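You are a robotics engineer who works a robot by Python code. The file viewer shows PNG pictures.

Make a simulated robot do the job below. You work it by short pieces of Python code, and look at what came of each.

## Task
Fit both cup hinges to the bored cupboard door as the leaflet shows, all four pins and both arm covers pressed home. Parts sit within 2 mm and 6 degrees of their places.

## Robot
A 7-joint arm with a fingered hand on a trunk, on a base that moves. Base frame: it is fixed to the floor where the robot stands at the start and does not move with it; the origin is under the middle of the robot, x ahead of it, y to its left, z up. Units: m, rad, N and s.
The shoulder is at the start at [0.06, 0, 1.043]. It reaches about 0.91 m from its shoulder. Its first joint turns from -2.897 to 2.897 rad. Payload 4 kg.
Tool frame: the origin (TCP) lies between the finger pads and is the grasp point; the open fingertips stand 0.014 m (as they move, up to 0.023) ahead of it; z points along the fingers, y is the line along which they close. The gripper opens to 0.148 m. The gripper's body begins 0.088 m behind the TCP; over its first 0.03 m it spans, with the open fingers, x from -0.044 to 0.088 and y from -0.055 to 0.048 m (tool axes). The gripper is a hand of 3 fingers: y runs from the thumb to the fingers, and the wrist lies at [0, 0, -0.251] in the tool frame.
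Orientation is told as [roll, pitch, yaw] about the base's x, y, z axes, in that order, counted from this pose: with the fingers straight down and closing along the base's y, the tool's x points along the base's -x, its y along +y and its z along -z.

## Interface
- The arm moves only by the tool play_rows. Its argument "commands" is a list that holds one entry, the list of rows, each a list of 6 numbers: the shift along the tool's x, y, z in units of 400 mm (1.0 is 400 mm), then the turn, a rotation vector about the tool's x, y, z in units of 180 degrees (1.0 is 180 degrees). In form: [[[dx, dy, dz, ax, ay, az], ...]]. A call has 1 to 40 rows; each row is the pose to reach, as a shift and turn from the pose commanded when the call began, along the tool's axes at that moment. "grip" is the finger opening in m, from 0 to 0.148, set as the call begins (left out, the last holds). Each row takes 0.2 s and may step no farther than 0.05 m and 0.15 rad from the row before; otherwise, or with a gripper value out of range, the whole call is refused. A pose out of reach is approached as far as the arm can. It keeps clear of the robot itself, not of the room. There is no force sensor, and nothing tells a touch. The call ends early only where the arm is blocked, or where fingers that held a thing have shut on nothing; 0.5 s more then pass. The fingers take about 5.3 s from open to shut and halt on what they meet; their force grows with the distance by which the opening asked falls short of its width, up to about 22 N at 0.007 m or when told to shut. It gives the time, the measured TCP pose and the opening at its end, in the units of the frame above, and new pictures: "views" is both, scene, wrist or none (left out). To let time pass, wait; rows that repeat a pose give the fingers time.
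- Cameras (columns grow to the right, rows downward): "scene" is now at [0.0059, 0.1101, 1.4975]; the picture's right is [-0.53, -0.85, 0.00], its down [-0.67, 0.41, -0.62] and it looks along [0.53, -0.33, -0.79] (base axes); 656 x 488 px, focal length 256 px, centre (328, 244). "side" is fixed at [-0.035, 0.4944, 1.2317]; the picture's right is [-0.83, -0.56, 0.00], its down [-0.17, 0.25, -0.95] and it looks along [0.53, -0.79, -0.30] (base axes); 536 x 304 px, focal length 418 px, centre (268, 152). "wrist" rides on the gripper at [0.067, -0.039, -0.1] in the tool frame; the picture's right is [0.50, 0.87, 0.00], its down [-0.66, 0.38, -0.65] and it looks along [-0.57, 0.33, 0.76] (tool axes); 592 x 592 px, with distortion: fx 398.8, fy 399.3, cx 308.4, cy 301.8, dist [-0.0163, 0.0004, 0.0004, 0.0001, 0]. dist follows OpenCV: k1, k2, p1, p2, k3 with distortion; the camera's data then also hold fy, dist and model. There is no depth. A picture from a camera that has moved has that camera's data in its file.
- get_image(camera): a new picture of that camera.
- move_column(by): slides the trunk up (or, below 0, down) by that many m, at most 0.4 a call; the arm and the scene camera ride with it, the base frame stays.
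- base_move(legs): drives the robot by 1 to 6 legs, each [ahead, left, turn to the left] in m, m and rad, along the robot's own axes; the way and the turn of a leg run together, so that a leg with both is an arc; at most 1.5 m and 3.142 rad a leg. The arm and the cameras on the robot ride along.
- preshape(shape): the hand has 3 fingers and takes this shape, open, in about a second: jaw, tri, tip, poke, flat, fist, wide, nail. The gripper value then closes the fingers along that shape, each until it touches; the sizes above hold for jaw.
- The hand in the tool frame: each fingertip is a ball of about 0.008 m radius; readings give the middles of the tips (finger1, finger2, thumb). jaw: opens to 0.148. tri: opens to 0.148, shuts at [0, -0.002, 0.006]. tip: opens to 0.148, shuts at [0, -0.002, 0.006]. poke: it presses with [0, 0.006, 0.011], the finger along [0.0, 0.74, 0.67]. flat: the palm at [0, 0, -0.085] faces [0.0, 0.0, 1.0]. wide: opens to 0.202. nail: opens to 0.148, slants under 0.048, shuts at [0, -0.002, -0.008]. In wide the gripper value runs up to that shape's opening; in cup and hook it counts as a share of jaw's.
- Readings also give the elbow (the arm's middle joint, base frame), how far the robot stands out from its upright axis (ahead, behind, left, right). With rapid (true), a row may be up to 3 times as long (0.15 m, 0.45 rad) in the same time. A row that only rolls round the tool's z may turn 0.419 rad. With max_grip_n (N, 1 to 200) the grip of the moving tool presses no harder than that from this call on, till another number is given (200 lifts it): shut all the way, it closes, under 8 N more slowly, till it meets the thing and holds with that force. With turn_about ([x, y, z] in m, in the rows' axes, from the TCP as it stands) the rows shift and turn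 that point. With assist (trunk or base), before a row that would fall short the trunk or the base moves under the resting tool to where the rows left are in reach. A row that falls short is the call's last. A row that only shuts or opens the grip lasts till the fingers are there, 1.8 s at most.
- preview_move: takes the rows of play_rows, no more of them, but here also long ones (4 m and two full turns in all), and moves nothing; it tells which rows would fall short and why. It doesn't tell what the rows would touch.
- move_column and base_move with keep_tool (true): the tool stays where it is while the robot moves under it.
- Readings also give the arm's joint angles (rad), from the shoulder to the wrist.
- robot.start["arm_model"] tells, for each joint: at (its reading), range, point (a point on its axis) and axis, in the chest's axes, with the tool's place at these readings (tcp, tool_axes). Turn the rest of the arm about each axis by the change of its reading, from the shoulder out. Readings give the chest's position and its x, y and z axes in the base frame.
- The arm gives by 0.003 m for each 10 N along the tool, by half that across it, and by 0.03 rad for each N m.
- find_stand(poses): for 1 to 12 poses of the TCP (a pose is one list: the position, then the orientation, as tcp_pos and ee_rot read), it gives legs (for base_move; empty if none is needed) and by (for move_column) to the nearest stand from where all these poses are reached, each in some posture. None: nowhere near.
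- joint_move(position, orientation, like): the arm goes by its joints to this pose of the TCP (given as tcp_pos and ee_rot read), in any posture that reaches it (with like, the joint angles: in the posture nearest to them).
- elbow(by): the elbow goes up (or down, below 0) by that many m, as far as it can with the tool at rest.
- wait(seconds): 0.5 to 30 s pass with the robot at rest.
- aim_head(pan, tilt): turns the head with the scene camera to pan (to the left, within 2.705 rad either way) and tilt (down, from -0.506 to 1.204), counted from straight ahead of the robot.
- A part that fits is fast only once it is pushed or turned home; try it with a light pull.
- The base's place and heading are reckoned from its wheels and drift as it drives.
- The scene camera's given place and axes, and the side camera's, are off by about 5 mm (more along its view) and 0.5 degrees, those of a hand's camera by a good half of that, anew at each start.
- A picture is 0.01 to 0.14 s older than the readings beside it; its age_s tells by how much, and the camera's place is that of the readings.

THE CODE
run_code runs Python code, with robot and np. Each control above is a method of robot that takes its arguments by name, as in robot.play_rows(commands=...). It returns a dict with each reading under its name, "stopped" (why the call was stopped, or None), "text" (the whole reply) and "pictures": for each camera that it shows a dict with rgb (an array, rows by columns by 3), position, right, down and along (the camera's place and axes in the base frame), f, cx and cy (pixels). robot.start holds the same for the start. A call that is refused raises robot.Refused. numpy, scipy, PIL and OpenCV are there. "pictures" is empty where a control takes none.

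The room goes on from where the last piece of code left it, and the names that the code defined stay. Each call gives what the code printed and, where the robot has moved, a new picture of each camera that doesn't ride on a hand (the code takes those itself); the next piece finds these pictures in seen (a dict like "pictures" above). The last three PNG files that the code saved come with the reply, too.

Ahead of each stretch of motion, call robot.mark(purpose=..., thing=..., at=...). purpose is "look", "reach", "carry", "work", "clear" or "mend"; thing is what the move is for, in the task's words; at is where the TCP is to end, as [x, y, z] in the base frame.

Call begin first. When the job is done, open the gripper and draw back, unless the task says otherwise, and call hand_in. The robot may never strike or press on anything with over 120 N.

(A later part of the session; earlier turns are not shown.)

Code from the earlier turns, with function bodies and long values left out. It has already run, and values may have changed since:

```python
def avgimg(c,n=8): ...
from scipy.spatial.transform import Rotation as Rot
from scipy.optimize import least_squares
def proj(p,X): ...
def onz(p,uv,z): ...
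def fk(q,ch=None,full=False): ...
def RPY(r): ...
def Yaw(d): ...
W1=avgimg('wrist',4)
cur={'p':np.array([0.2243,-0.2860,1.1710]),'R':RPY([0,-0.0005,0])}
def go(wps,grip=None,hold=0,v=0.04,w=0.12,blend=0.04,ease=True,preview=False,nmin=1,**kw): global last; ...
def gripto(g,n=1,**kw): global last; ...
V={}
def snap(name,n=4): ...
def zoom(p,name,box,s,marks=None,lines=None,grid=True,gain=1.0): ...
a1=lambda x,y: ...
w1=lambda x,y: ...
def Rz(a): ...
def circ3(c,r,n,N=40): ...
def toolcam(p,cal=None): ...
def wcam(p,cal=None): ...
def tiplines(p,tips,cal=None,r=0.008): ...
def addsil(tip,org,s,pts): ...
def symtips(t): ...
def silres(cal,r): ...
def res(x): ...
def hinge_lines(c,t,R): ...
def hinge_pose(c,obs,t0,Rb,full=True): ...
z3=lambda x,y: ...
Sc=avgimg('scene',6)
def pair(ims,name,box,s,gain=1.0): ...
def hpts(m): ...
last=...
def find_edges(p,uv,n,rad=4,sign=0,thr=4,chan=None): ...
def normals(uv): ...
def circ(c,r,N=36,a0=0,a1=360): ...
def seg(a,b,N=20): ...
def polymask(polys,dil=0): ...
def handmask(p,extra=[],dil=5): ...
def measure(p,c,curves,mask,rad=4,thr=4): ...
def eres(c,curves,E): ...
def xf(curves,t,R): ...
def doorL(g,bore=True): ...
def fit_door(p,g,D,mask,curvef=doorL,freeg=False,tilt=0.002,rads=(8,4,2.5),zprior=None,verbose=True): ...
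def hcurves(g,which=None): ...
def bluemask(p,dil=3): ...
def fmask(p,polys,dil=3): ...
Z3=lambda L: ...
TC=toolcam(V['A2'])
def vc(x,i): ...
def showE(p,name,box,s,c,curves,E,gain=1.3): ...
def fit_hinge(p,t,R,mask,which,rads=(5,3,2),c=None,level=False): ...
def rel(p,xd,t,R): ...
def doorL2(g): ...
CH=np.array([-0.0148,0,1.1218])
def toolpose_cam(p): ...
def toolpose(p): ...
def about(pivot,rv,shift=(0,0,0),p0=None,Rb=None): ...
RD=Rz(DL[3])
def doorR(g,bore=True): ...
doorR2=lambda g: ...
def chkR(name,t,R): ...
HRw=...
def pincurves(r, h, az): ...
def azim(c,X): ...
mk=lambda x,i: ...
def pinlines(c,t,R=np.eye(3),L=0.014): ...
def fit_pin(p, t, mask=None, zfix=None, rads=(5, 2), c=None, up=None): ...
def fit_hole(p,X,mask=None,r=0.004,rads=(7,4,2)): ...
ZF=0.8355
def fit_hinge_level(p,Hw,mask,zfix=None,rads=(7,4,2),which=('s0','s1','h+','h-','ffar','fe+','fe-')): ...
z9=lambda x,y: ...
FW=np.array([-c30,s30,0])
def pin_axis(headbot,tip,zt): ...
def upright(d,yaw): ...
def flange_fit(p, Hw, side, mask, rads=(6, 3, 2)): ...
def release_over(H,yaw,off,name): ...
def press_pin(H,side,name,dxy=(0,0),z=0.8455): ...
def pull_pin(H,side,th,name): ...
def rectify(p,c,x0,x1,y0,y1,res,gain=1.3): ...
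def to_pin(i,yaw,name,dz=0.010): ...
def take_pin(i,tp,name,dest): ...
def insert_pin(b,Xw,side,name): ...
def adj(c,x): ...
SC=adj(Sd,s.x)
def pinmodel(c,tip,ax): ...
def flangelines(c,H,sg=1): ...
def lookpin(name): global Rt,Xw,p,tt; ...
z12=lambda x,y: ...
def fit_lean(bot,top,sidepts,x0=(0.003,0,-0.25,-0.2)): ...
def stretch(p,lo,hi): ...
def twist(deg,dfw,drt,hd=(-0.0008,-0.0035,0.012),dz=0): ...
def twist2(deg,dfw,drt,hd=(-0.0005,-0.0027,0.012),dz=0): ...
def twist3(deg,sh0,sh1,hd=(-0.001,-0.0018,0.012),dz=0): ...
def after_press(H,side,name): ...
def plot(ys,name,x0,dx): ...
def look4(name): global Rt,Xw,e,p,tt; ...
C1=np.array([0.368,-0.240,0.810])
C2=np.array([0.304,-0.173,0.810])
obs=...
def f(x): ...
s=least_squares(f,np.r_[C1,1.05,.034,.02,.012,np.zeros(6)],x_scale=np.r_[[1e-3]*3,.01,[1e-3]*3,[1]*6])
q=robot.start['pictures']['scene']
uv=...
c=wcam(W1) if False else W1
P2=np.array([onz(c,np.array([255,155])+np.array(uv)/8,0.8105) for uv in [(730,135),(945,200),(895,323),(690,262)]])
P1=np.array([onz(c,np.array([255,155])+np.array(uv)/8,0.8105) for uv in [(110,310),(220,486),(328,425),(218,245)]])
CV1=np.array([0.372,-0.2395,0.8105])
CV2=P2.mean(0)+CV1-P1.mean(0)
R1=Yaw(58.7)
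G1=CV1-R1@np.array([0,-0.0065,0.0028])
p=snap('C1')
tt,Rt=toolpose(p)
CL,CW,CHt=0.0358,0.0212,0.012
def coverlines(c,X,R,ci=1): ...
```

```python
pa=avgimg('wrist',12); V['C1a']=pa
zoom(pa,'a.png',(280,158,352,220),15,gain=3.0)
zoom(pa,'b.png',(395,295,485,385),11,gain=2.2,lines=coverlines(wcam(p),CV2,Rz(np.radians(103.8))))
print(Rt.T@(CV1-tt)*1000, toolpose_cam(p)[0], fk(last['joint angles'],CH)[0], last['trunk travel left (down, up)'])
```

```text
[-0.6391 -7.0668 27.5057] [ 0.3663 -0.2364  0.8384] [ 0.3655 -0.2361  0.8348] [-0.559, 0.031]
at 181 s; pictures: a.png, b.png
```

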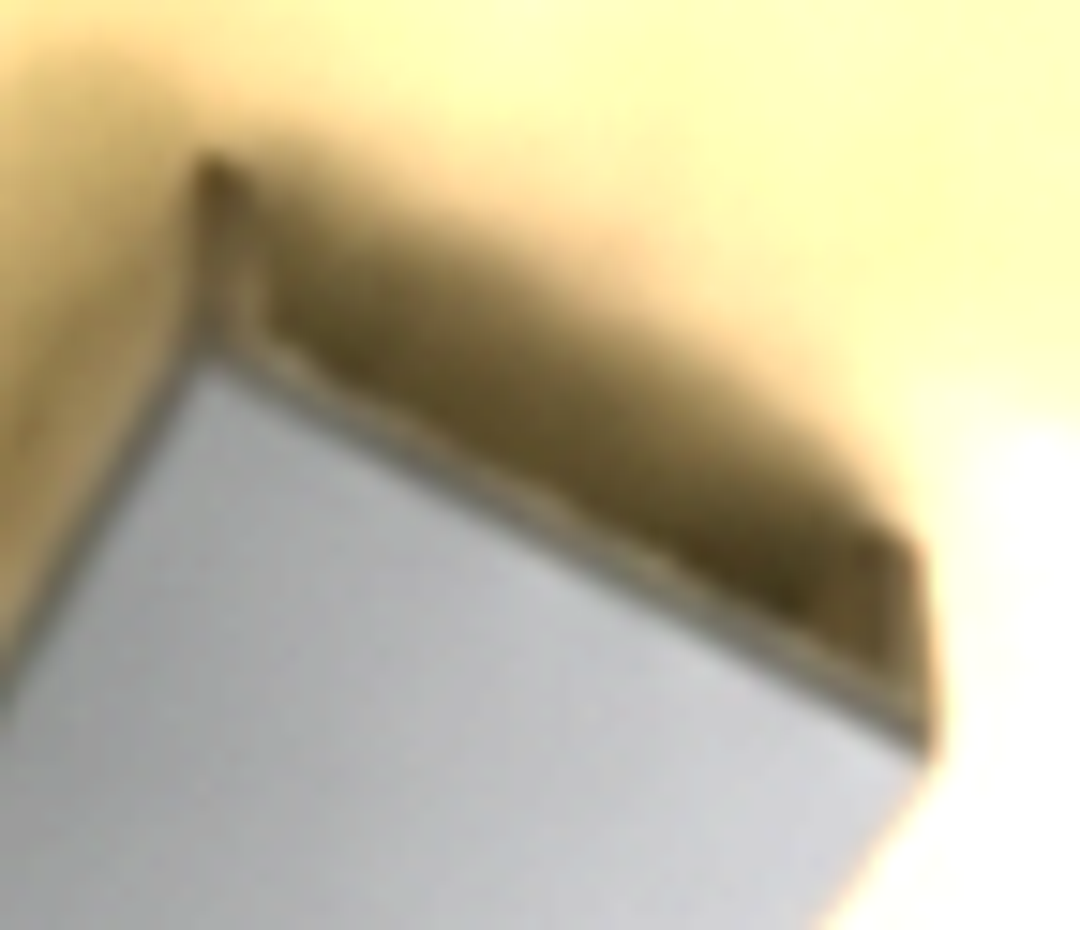

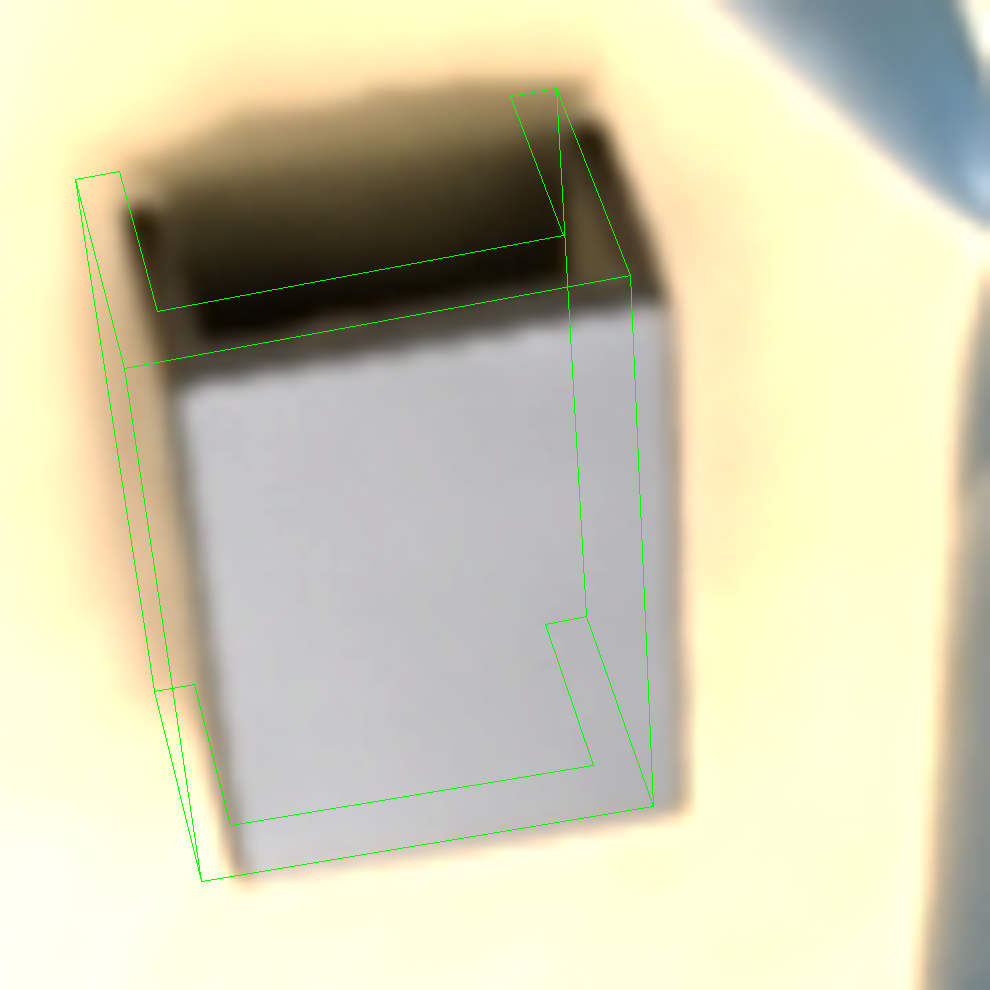

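```python
def toolpose(p):
    t,Rt=toolpose_cam(p)
    if 'r' in p and abs(p['r']['chest position'][0]-CH[0])<0.01:
        ch=CH.copy(); cr=np.array(p['r']['chest position'])
        if abs(cr[2]-CH[2])>0.006: ch[2]=cr[2]
        f_,Rf=fk(p['r']['joint angles'],ch)
        t=0.6*f_+0.2*t+0.2*np.array(p['r']['tcp_pos'])-0.3*(cr-ch)
        Rt=Rot.from_matrix([Rf,Rt,RPY(p['r']['ee_rot'])]).mean([1,2,1]).as_matrix()
    return t,Rt
tt,Rt=toolpose(p); print(tt)
def ccurves(which):
    l,w,h=CL/2,CW/2,CHt; m=0.002
    C={'tx+':seg([l,-w+m,0],[l,w-m,0],12),'tx-':seg([-l,-w+m,0],[-l,w-m,0],12),'ty+':seg([-l+m,w,0],[l-m,w,0],20),'ty-':seg([-l+m,-w,0],[l-m,-w,0],20),
       'v+':seg([l,w,-.002],[l,w,-h+.002],6),'v-':seg([l,-w,-.002],[l,-w,-h+.002],6),'by-':seg([-l+m,-w,-h],[l-m,-w,-h],20)}
    return {k:C[k] for k in which}
pd=avgimg('side',12)
tips=[tt+Rt@np.array(f_) for f_ in last['fingertips']]
L=[(proj(SC,circ3(t_,0.008,t_-SC['position'])),0) for t_ in tips]
zoom(pd,'a.png',(280,195,330,235),21,gain=1.6,lines=coverlines(SC,CV1,Rz(np.radians(58.7)))+L)
zoom(pa,'b.png',(235,155,355,285),8,gain=1.5,lines=coverlines(wcam(p),CV1-Rt@FW*0.0018,Rz(np.radians(58.7))))
```

```text
[ 0.3657 -0.2364  0.8351]
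at 181 s; pictures: a.png, b.png
```

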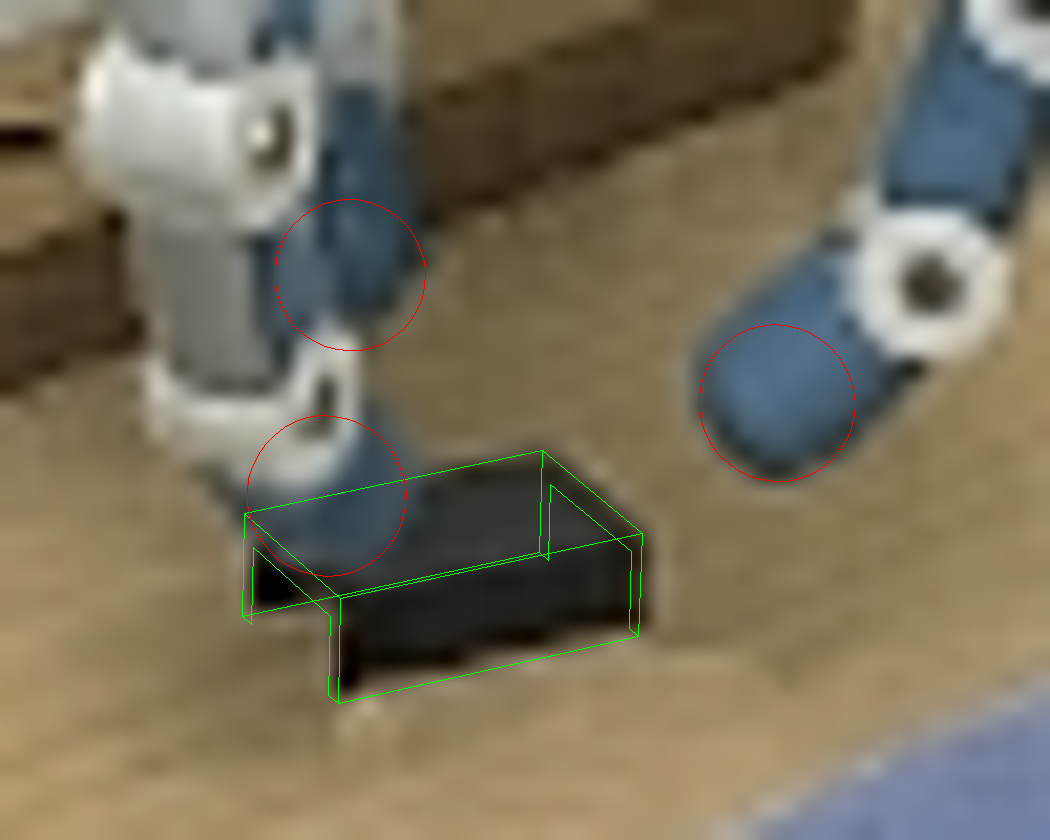

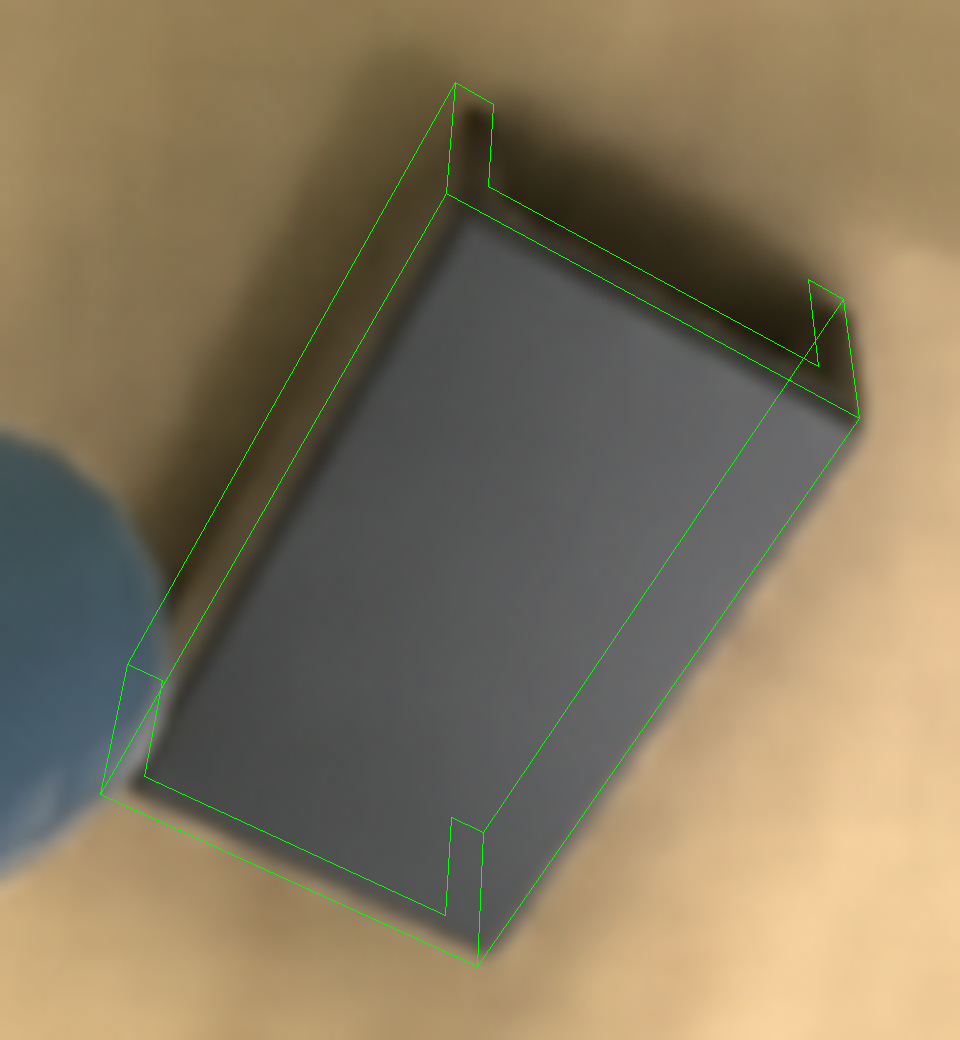

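```python
CL,CW=0.034,0.0207
F180=np.diag([1.,-1,-1])   # cover frame (z up) in the tool frame
def fit_cover_level(p,X,az,mask,zsig=0.001,which=('tx+','tx-','ty+','ty-'),rads=(5,3,2),free=False):
    c=wcam(p);tt,Rt=toolpose(p); x=np.r_[X,np.radians(az)]
    def mk(x):
        C=ccurves(which)
        for k,sh in(('tx+',[-.0003,0,0]),('ty+',[0,-.0003,0])):
            if k in C: C[k]=C[k]+sh
        return xf({k:(v,{'chan':[-1,0,1]}) for k,v in C.items()},x[:3],Rz(x[3]))
    for rad in rads:
        E=measure(p,c,mk(x),mask,rad,thr=1)
        s=least_squares(lambda x:np.r_[eres(c,mk(x),E)/0.3,(x[2]-X[2])/zsig*5],x,loss='soft_l1',x_scale=1e-3);x=s.x
    a=Rt.T@Rz(x[3])[:,0]
    print('cover',x[:3],np.degrees(x[3]).round(2),'tool',Rt.T@(x[:3]-tt)*1000,'axis in tool',np.degrees(np.arctan2(a[1],a[0])).round(2),'mad',np.median(abs(s.fun)).round(2),{k:int(e[2].sum()) for k,e in E.items()})
    return x
pa['r']=p['r']
x=fit_cover_level(pa,CV1-Rt@FW*0.0018,238.7,fmask(pa,[],2),zsig=0.05)
x=fit_cover_level(pa,CV1-Rt@FW*0.0018,238.7,fmask(pa,[],2),zsig=0.0001)
zoom(pa,'b.png',(235,155,355,285),8,gain=1.5,lines=coverlines(wcam(p),x[:3],Rz(x[3])))
x2=fit_cover_level(pa,CV2+[-0.0015,-0.001,0],283.8,fmask(pa,[],2),zsig=0.0001,rads=(7,4,2))
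zoom(pa,'a.png',(395,295,485,385),11,gain=1.5,lines=coverlines(wcam(p),x2[:3],Rz(x2[3])))
```

```text
cover [ 0.371  -0.2443  0.8151] 238.48 tool [ 4.0345 -8.7209 19.9983] axis in tool 0.22 mad 0.48 {'tx+': 12, 'tx-': 12, 'ty+': 17, 'ty-': 20}
cover [ 0.371  -0.242   0.8105] 238.97 tool [ 2.0687 -7.5291 24.5794] axis in tool -0.28 mad 2.57 {'tx+': 12, 'tx-': 12, 'ty+': 19, 'ty-': 20}
cover [ 0.3062 -0.174   0.8105] 283.59 tool [-22.3582  83.22    24.8921] axis in tool -44.9 mad 2.05 {'tx+': 12, 'tx-': 12, 'ty+': 20, 'ty-': 20}
at 181 s; pictures: b.png, a.png
```

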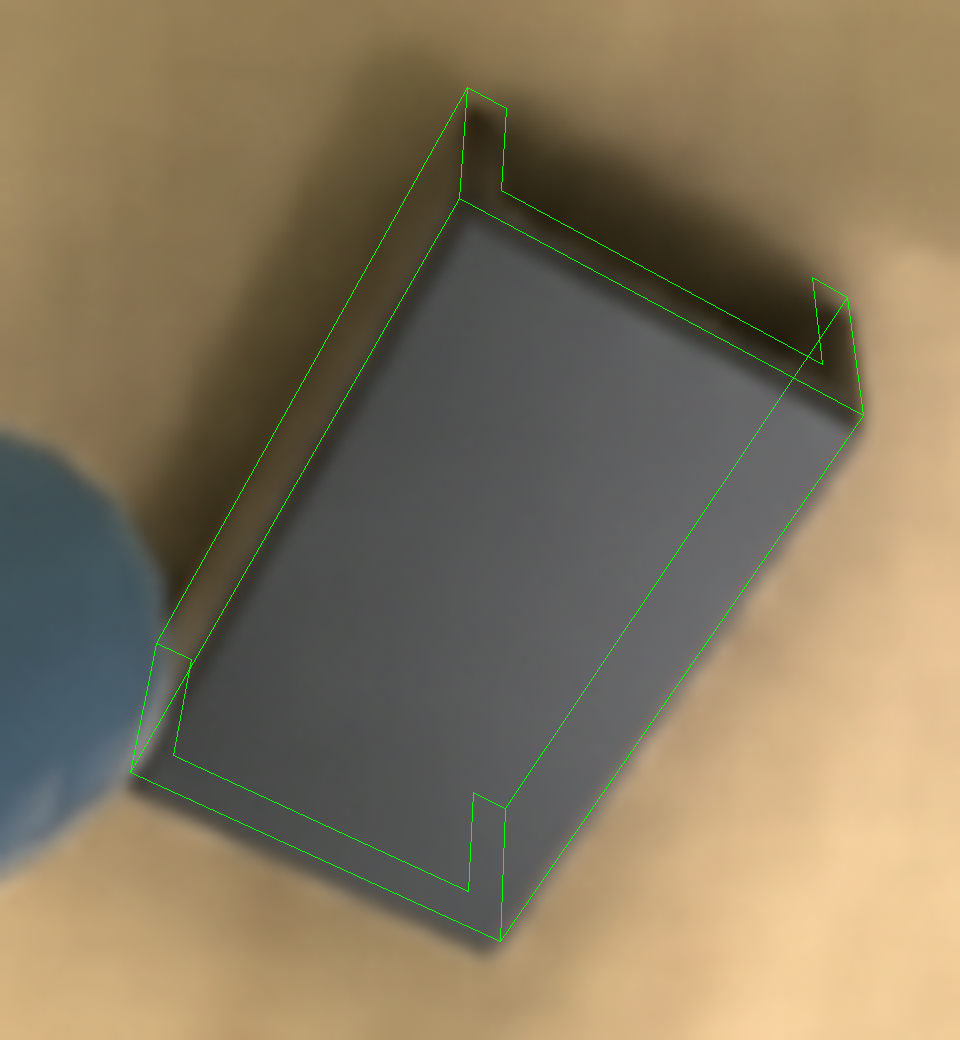

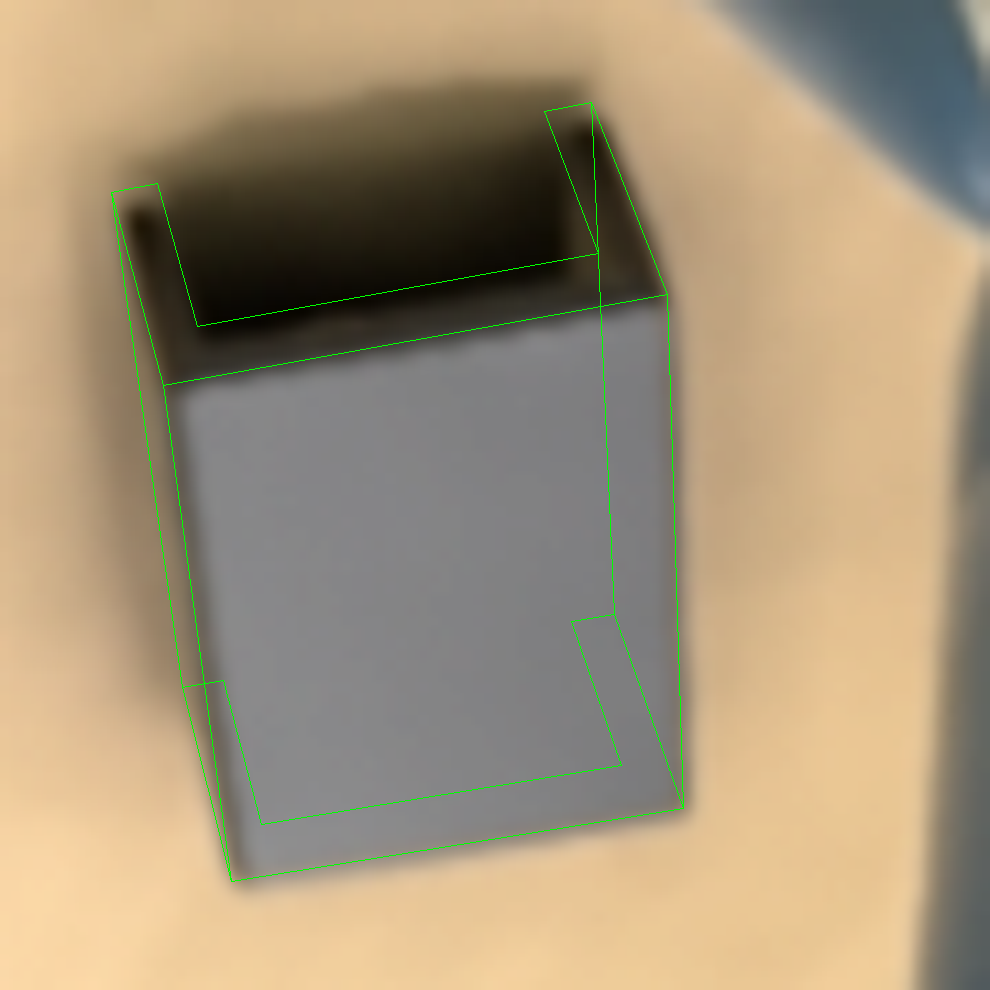

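```python
CV2=np.array([0.3059,-0.1732,0.8105])
go([(cur['p']+cur['R']@np.array([0.0011,-0.0008,0.0218]),cur['R'])],v=0.008,ease=False)
p=snap('C2'); tt,Rt=toolpose(p); print('off',(tt-cur['p'])*1000)
x=fit_cover_level(p,x[:3],238.9,fmask(p,[],2),zsig=0.0001)
zoom(p,'a.png',(190,160,410,380),4.8,gain=1.5,lines=coverlines(wcam(p),x[:3]-Rt[:,0]*0.0006,Rz(x[3])))
```

```text
t 181.8 tcp [0.3654, -0.2398, 0.8153] rot [-0.06 -0.23 58.67] open 0.0442 stopped None
  cmd [ 0.3666 -0.2375  0.8135] tips [[0.0256, 0.0156, 0.0059], [-0.0267, 0.015, 0.0062], [0.0001, -0.0298, 0.0059]] q [1.475, 1.127, 1.054, 2.058, -1.356, 0.93, -2.203] chest [-0.0151, -0.0004, 1.125]
off [-1.0339 -0.9907 -0.5324]
cover [ 0.3717 -0.2439  0.8126] 238.74 tool [ 1.4458 -8.1411  0.4132] axis in tool -0.11 mad 1.74 {'tx+': 12, 'tx-': 12, 'ty+': 20, 'ty-': 20}
at 182 s; pictures: scene, side, a.png
```

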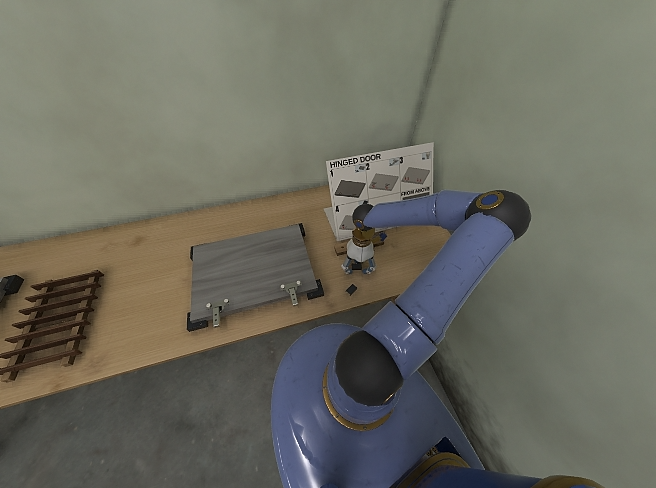

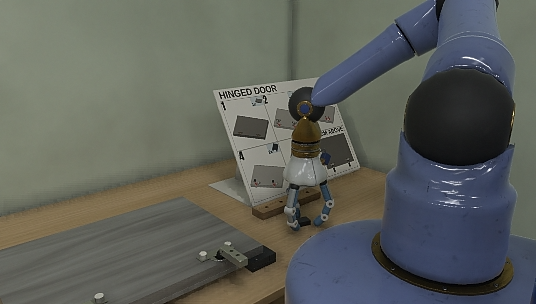

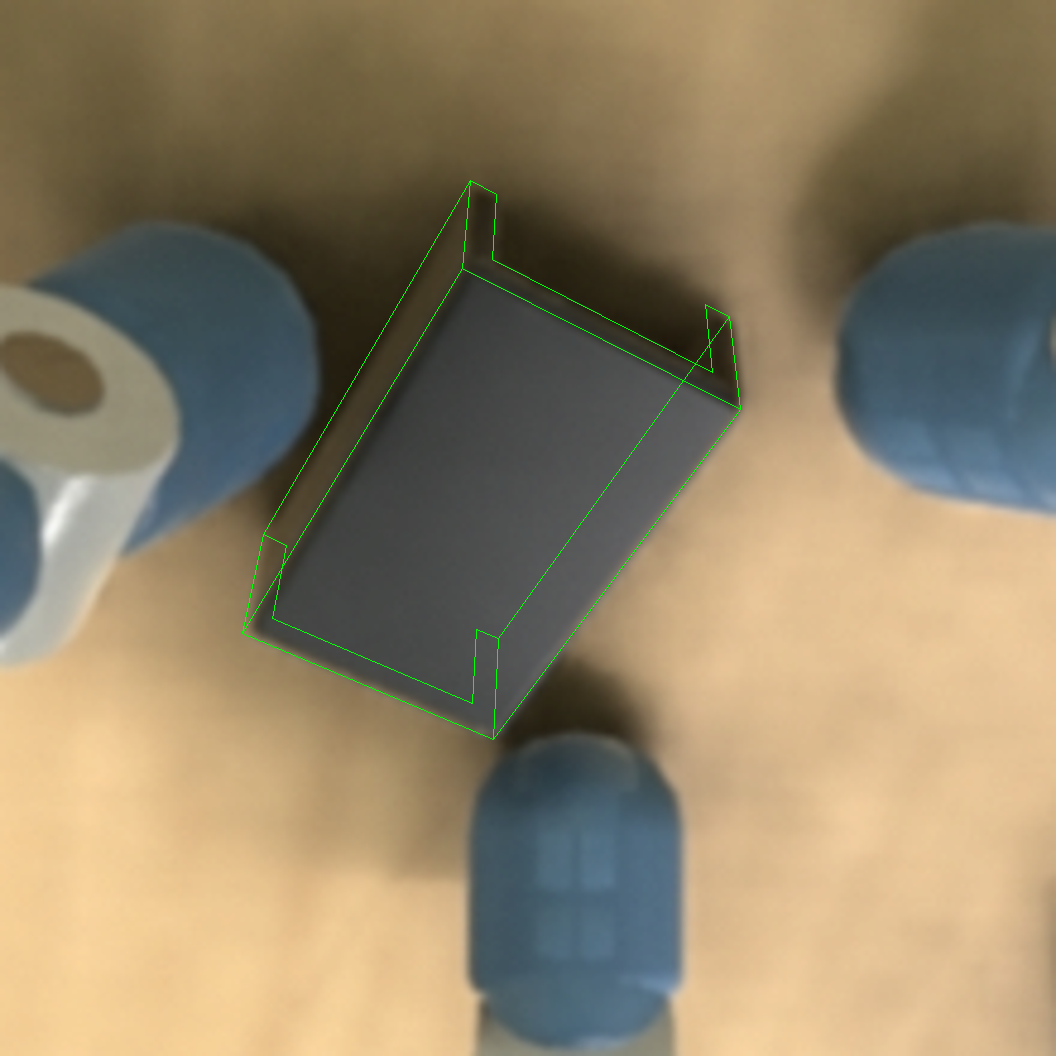

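```python
gripto(0.0,3,max_grip_n=8)
p=snap('C3'); zoom(p,'a.png',(190,160,410,380),4.8,gain=1.7)
```

```text
t 183.6 tcp [0.3654, -0.2397, 0.8156] rot [-0.17 -0.29 58.61] open 0.0281 stopped None
  cmd [ 0.3666 -0.2375  0.8135] tips [[0.015, 0.0115, 0.005], [-0.0118, 0.009, 0.0036], [-0.0003, -0.0227, 0.0057]] q [1.475, 1.127, 1.054, 2.059, -1.356, 0.93, -2.201] chest [-0.0151, -0.0003, 1.125]
at 184 s; pictures: scene, side, a.png
```

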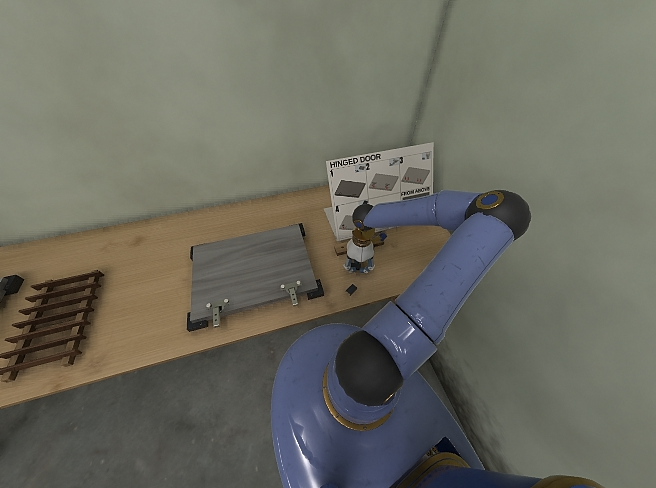

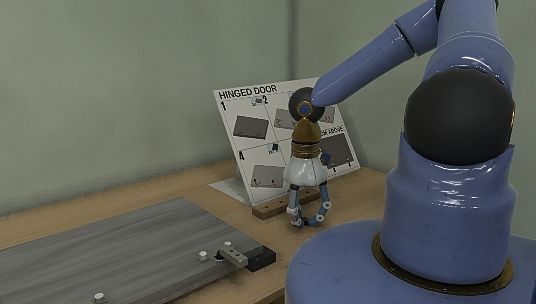

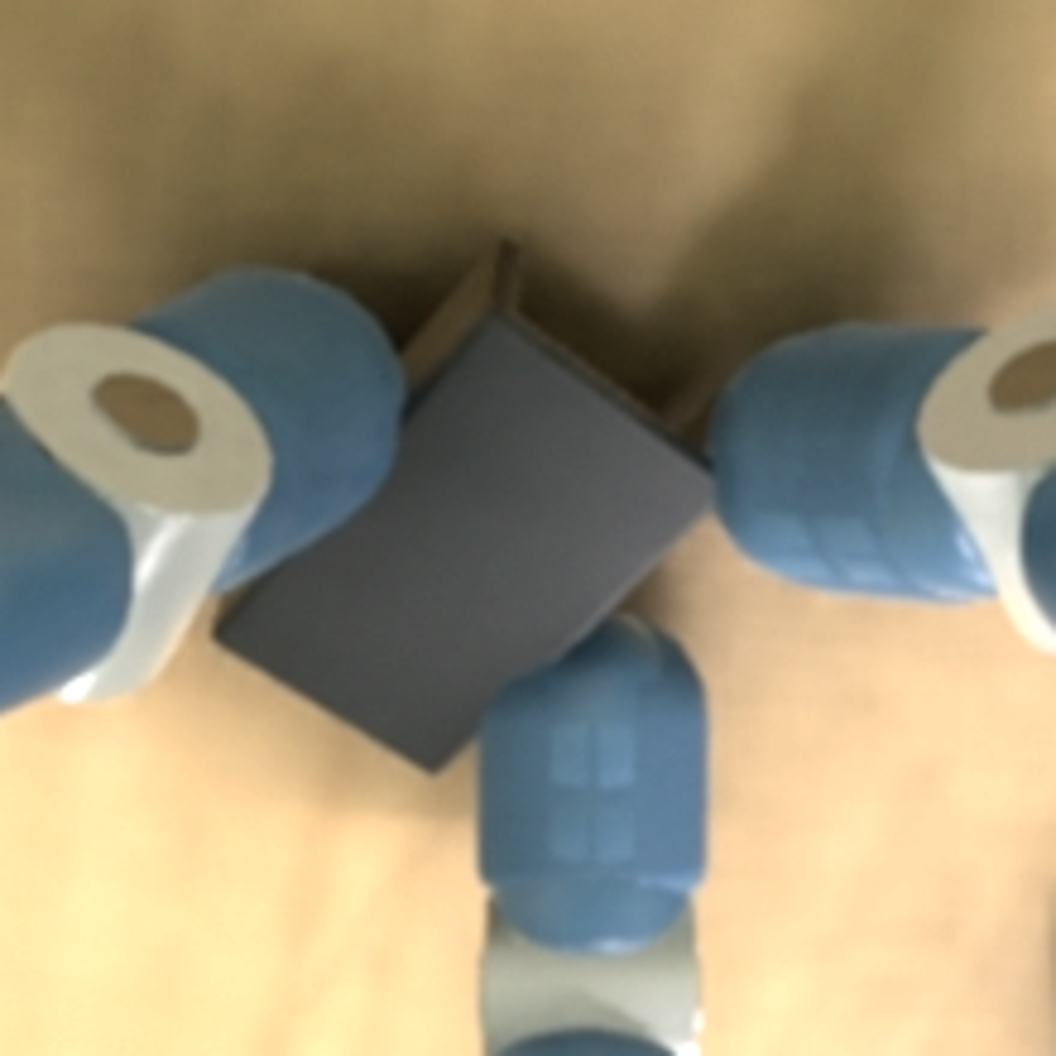

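```python
def fit_cover_pts(pts,o,s_,x0=None,show=None):
    def f(x):
        R=Rot.from_rotvec(x[3:]).as_matrix()@F180
        return np.concatenate([proj(TC,x[:3]+R@(np.array(sg)*[CL/2,-CW/2,-CHt]))[0]-(np.array(o)+np.array(uv)/s_) for sg,uv in pts])
    s=least_squares(f,np.array([0,-.007,.003,0,0,0]) if x0 is None else x0,x_scale=[1e-3]*3+[.02]*3); print('cover in tool',s.x[:3]*1000,'rot deg',np.degrees(s.x[3:]),'res',s.fun.round(1)); return s.x
xc=fit_cover_pts([((1,-1,0),(501,310)),((1,1,0),(722,487)),((-1,1,0),(435,777)),((-1,-1,0),(209,637)),((1,-1,1),(504,235))],(190,160),4.8)
UC=0.0453
TR=HRw[0]+RD@np.array([UC,0,0]); TR[2]=ZF+0.024+0.003; print(TR,HRw[0])
robot.mark(purpose="carry",thing="first arm cover to the right hinge's arm",at=list(map(float,TR+[0,0,0.003])))
go([(cur['p']+[0,0,0.03],cur['R'])],v=0.008)
p=snap('C4'); pa=avgimg('wrist',6); zoom(pa,'a.png',(220,190,360,330),7.5,gain=1.9)
```

```text
cover in tool [-4.6172 -6.7635  3.5062] rot deg [-2.6619 -4.0914  9.9807] res [-0.6  0.   1.2 -0.3 -0.7 -0.1  0.3 -0.3 -0.2  0.7]
[0.357  0.0146 0.8625] [0.4007 0.0027 0.8349]
t 185.0 tcp [0.366, -0.239, 0.8463] rot [-0.17 -0.17 58.61] open 0.0256 stopped None
  cmd [ 0.3666 -0.2375  0.8435] tips [[0.0151, 0.0065, 0.0041], [-0.0183, 0.0099, 0.0057], [-0.0001, -0.0192, 0.0049]] q [1.511, 1.08, 1.124, 2.068, -1.286, 0.974, -2.239] chest [-0.0151, -0.0002, 1.1247]
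at 185 s; pictures: scene, side, a.png
```

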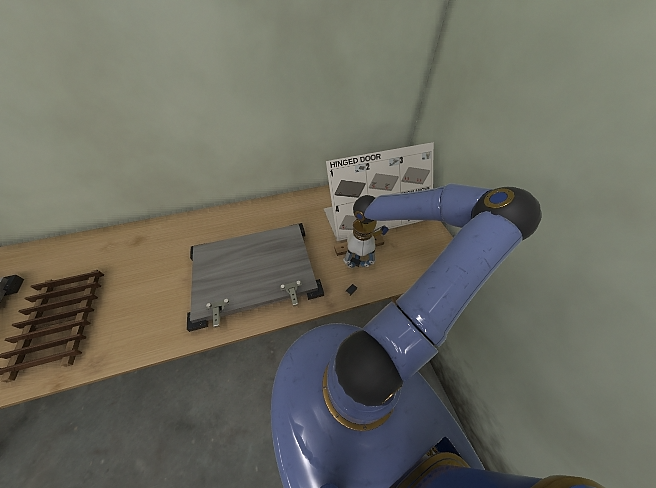

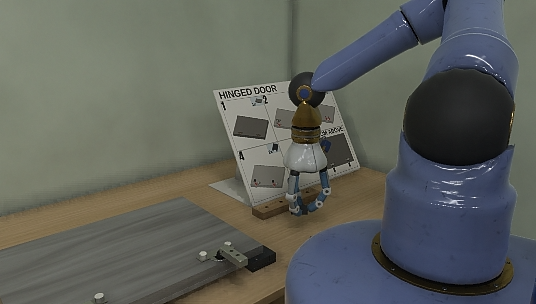

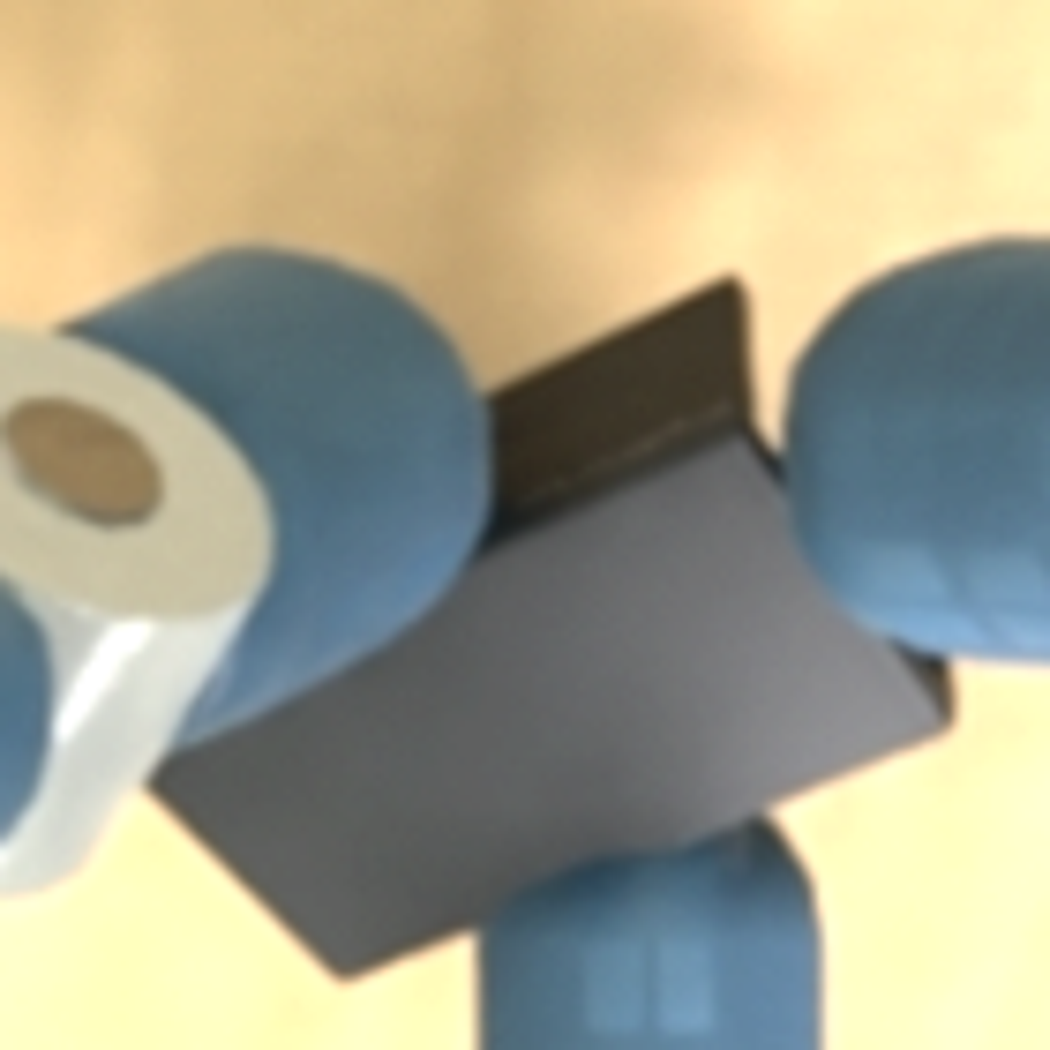

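```python
xc=fit_cover_pts([((1,-1,0),(745,426)),((1,1,0),(958,722)),((-1,1,0),(343,987)),((-1,-1,0),(140,785)),((1,-1,1),(738,272))],(220,190),7.5,x0=np.array([-.003,-.002,.003,0,0,.5]))
def cpose(x): return x[:3],Rot.from_rotvec(x[3:]).as_matrix()@F180
X_,R_=cpose(xc); print(R_, 'pitch, roll',np.degrees(R_[2,0]),np.degrees(R_[2,1]))
zoom(pa,'a.png',(220,190,360,330),7.5,gain=1.9,lines=coverlines(TC,X_,R_))
tt,Rt=toolpose(p)
pd=avgimg('side',12); uv=proj(SC,tt)[0].astype(int)
zoom(pd,'b.png',(uv[0]-20,uv[1]-12,uv[0]+20,uv[1]+18),26,gain=1.8,lines=coverlines(SC,tt+Rt@X_,Rt@R_))
for f_ in last['fingertips']: print(R_.T@(np.array(f_)-X_)*1000)
```

```text
cover in tool [-8.5388 -2.0663  4.3344] rot deg [ 9.8538 -1.5458 30.9901] res [ 2.4  1.6 -0.5 -0.9  2.6  1.3 -2.2 -2.6 -2.2  0.5]
[[ 0.8573  0.5145 -0.0197]
 [ 0.51   -0.8432  0.17  ]
 [ 0.0708 -0.1558 -0.9853]] pitch, roll 4.0578847524118835 -8.925172715833794
[24.6167  4.9754  1.2208]
[ -2.1686 -15.3251   0.8811]
[-1.4636 18.7012 -3.636 ]
at 185 s; pictures: a.png, b.png
```

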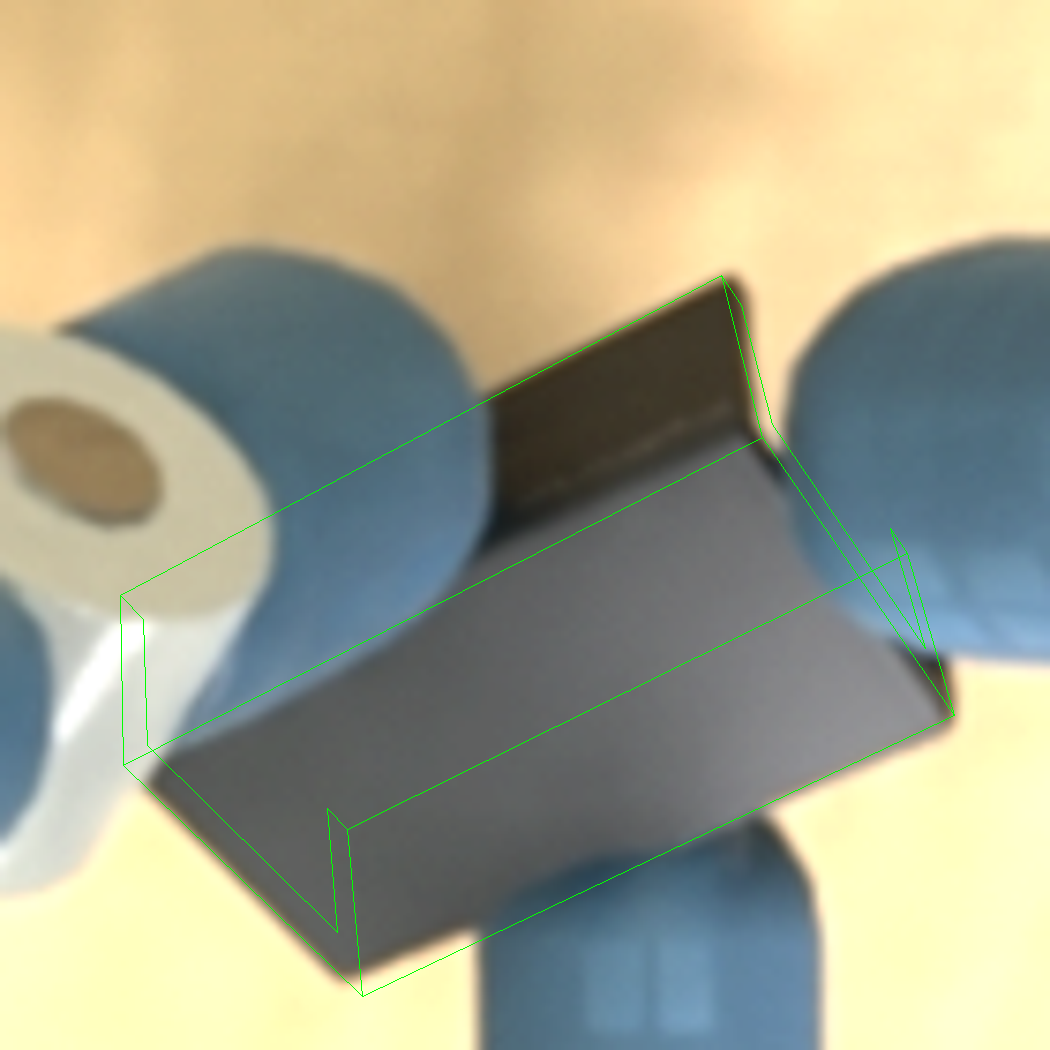

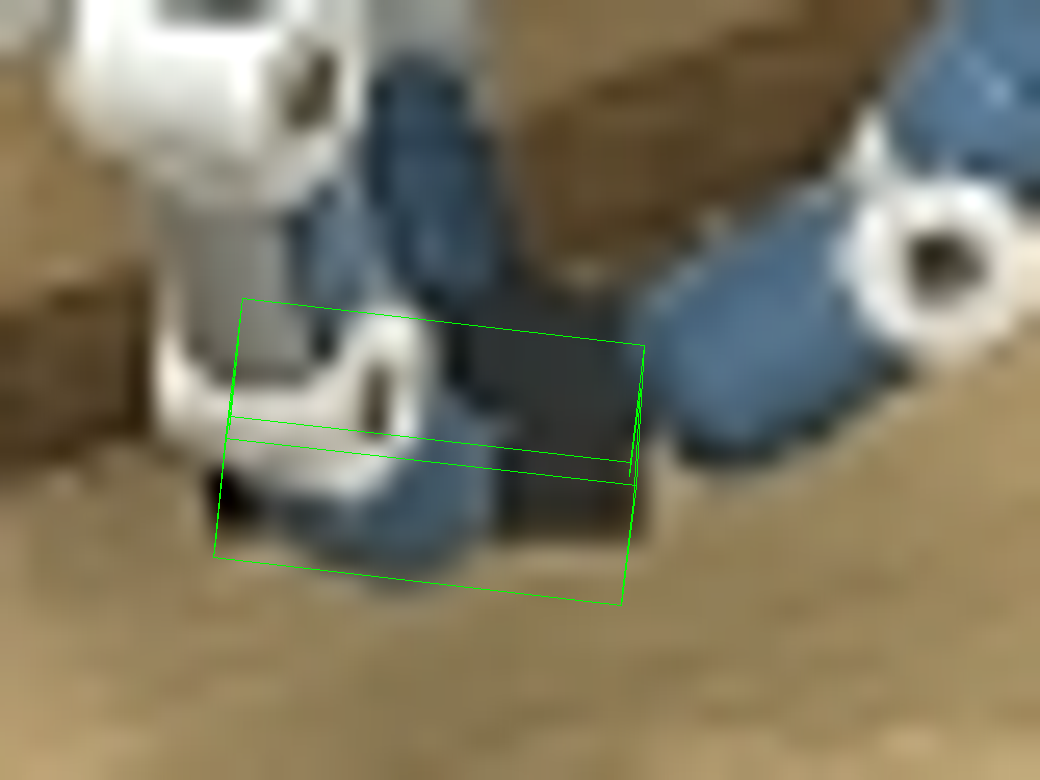

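```python
def cedges():
    l,w,h=CL/2,CW/2,CHt; wi=w-0.002   # names use tool-like sides: y- is the thumb's side
    return {'tx+':([l,w,0],[l,-w,0]),'tx-':([-l,w,0],[-l,-w,0]),'ty+':([l,-w,0],[-l,-w,0]),'ty-':([l,w,0],[-l,w,0]),'by-':([l,w,-h],[-l,w,-h]),'by+':([l,-w,-h],[-l,-w,-h]),
     'v-':([l,w,0],[l,w,-h]),'v-i':([l,wi,0],[l,wi,-h]),'v+':([l,-w,0],[l,-w,-h]),'w-':([-l,w,0],[-l,w,-h]),'w+':([-l,-w,0],[-l,-w,-h]),'w+i':([-l,-wi,0],[-l,-wi,-h])}
def lres(c,X,R,E,pts,o,s_,off=(0,0)):
    r=[]
    for k,qs in pts.items():
        A=proj(c,X+np.array(E[k])@R.T)+off; n=A[1]-A[0]; n=np.array([-n[1],n[0]])/np.linalg.norm(n)
        r+=[(np.array(o)+np.array(q)/s_-A[0])@n for q in qs]
    return np.array(r)
def fit_cover_lines(pts,o,s_,x0,side=None,zprior=None):
    def f(x):
        X,R=cpose(x[:6]); r=lres(TC,X,R,cedges(),pts,o,s_)/0.4
        if side: r=np.r_[r,lres(SC,tt+Rt@X,Rt@R,cedges(),side[0],side[1],side[2],x[6:8])/0.25]
        if zprior: r=np.r_[r,(x[2]-zprior[0])/zprior[1]]
        return np.r_[r,x[6:8]/0.4]
    s=least_squares(f,np.r_[x0[:6],0,0],x_scale=[1e-3]*3+[.02]*3+[1,1]); X,R=cpose(s.x[:6])
    sd=np.sqrt(np.diag(np.linalg.inv(s.jac.T@s.jac)))
    print('cover in tool',X*1000,'yaw',np.degrees(np.arctan2(R[1,0],R[0,0])).round(1),'pitch, roll',np.degrees(R[2,:2]).round(1),'\n sd',sd[:3]*1000,np.degrees(sd[3:6]),'res',s.fun.round(1))
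    for f_ in last['fingertips']: print('  tip in cover frame',R.T@(np.array(f_)-X)*1000)
    return s.x[:6]
pts={'tx-':[(160,803),(320,966)],'ty+':[(400,961),(460,935),(790,799),(930,735)],'ty-':[(497,533),(716,433)],'by-':[(500,391),(715,281)],'v-i':[(749,330),(753,400)],'tx+':[(763,456),(932,691)],'v+':[(954,680)]}
xc=fit_cover_lines(pts,(220,190),7.5,xc)
xc=fit_cover_lines(pts,(220,190),7.5,xc,side=({'by+':[(230,538),(520,541),(630,541)],'ty-':[(500,275),(610,278)],'v+':[(648,510)],'w+':[(208,500)]},(uv[0]-20,uv[1]-12),26))
X_,R_=cpose(xc)
zoom(pa,'a.png',(220,190,360,330),7.5,gain=1.9,lines=coverlines(TC,X_,R_))
zoom(pd,'b.png',(uv[0]-20,uv[1]-12,uv[0]+20,uv[1]+18),26,gain=1.8,lines=coverlines(SC,tt+Rt@X_,Rt@R_))
```

```text
cover in tool [-7.2222 -3.7187  2.635 ] yaw 30.2 pitch, roll [-0.1 -3.8] 
 sd [0.282  0.1836 0.4388] [0.5183 0.5231 0.3147] res [ 2.2  1.4  2.1  2.1  0.2  1.3  1.7  0.1 -3.4 -2.8 -0.6 -1.4  0.1 -2.   3.4  0.   0. ]
  tip in cover frame [24.432   2.274  -1.6595]
  tip in cover frame [ -2.7407 -17.5065  -1.8952]
  tip in cover frame [-1.6237 16.7748 -3.3907]
cover in tool [-6.9558 -3.8772  2.1945] yaw 30.0 pitch, roll [-0.6 -4.2] 
 sd [0.2351 0.1558 0.3623] [0.5004 0.4347 0.2917] res [ 1.9  1.7  1.8  1.9  0.4  1.6  1.9  0.5 -3.9 -3.2 -0.7 -1.3 -0.4 -1.9  2.8 -1.9 -0.8 -0.2  1.7  1.8 -2.   2.6 -0.9 -1.1]
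  tip in cover frame [24.2683  1.8593 -2.3162]
  tip in cover frame [ -2.9863 -17.809   -2.1707]
  tip in cover frame [-1.7425 16.4566 -3.9056]
at 185 s; pictures: a.png, b.png
```

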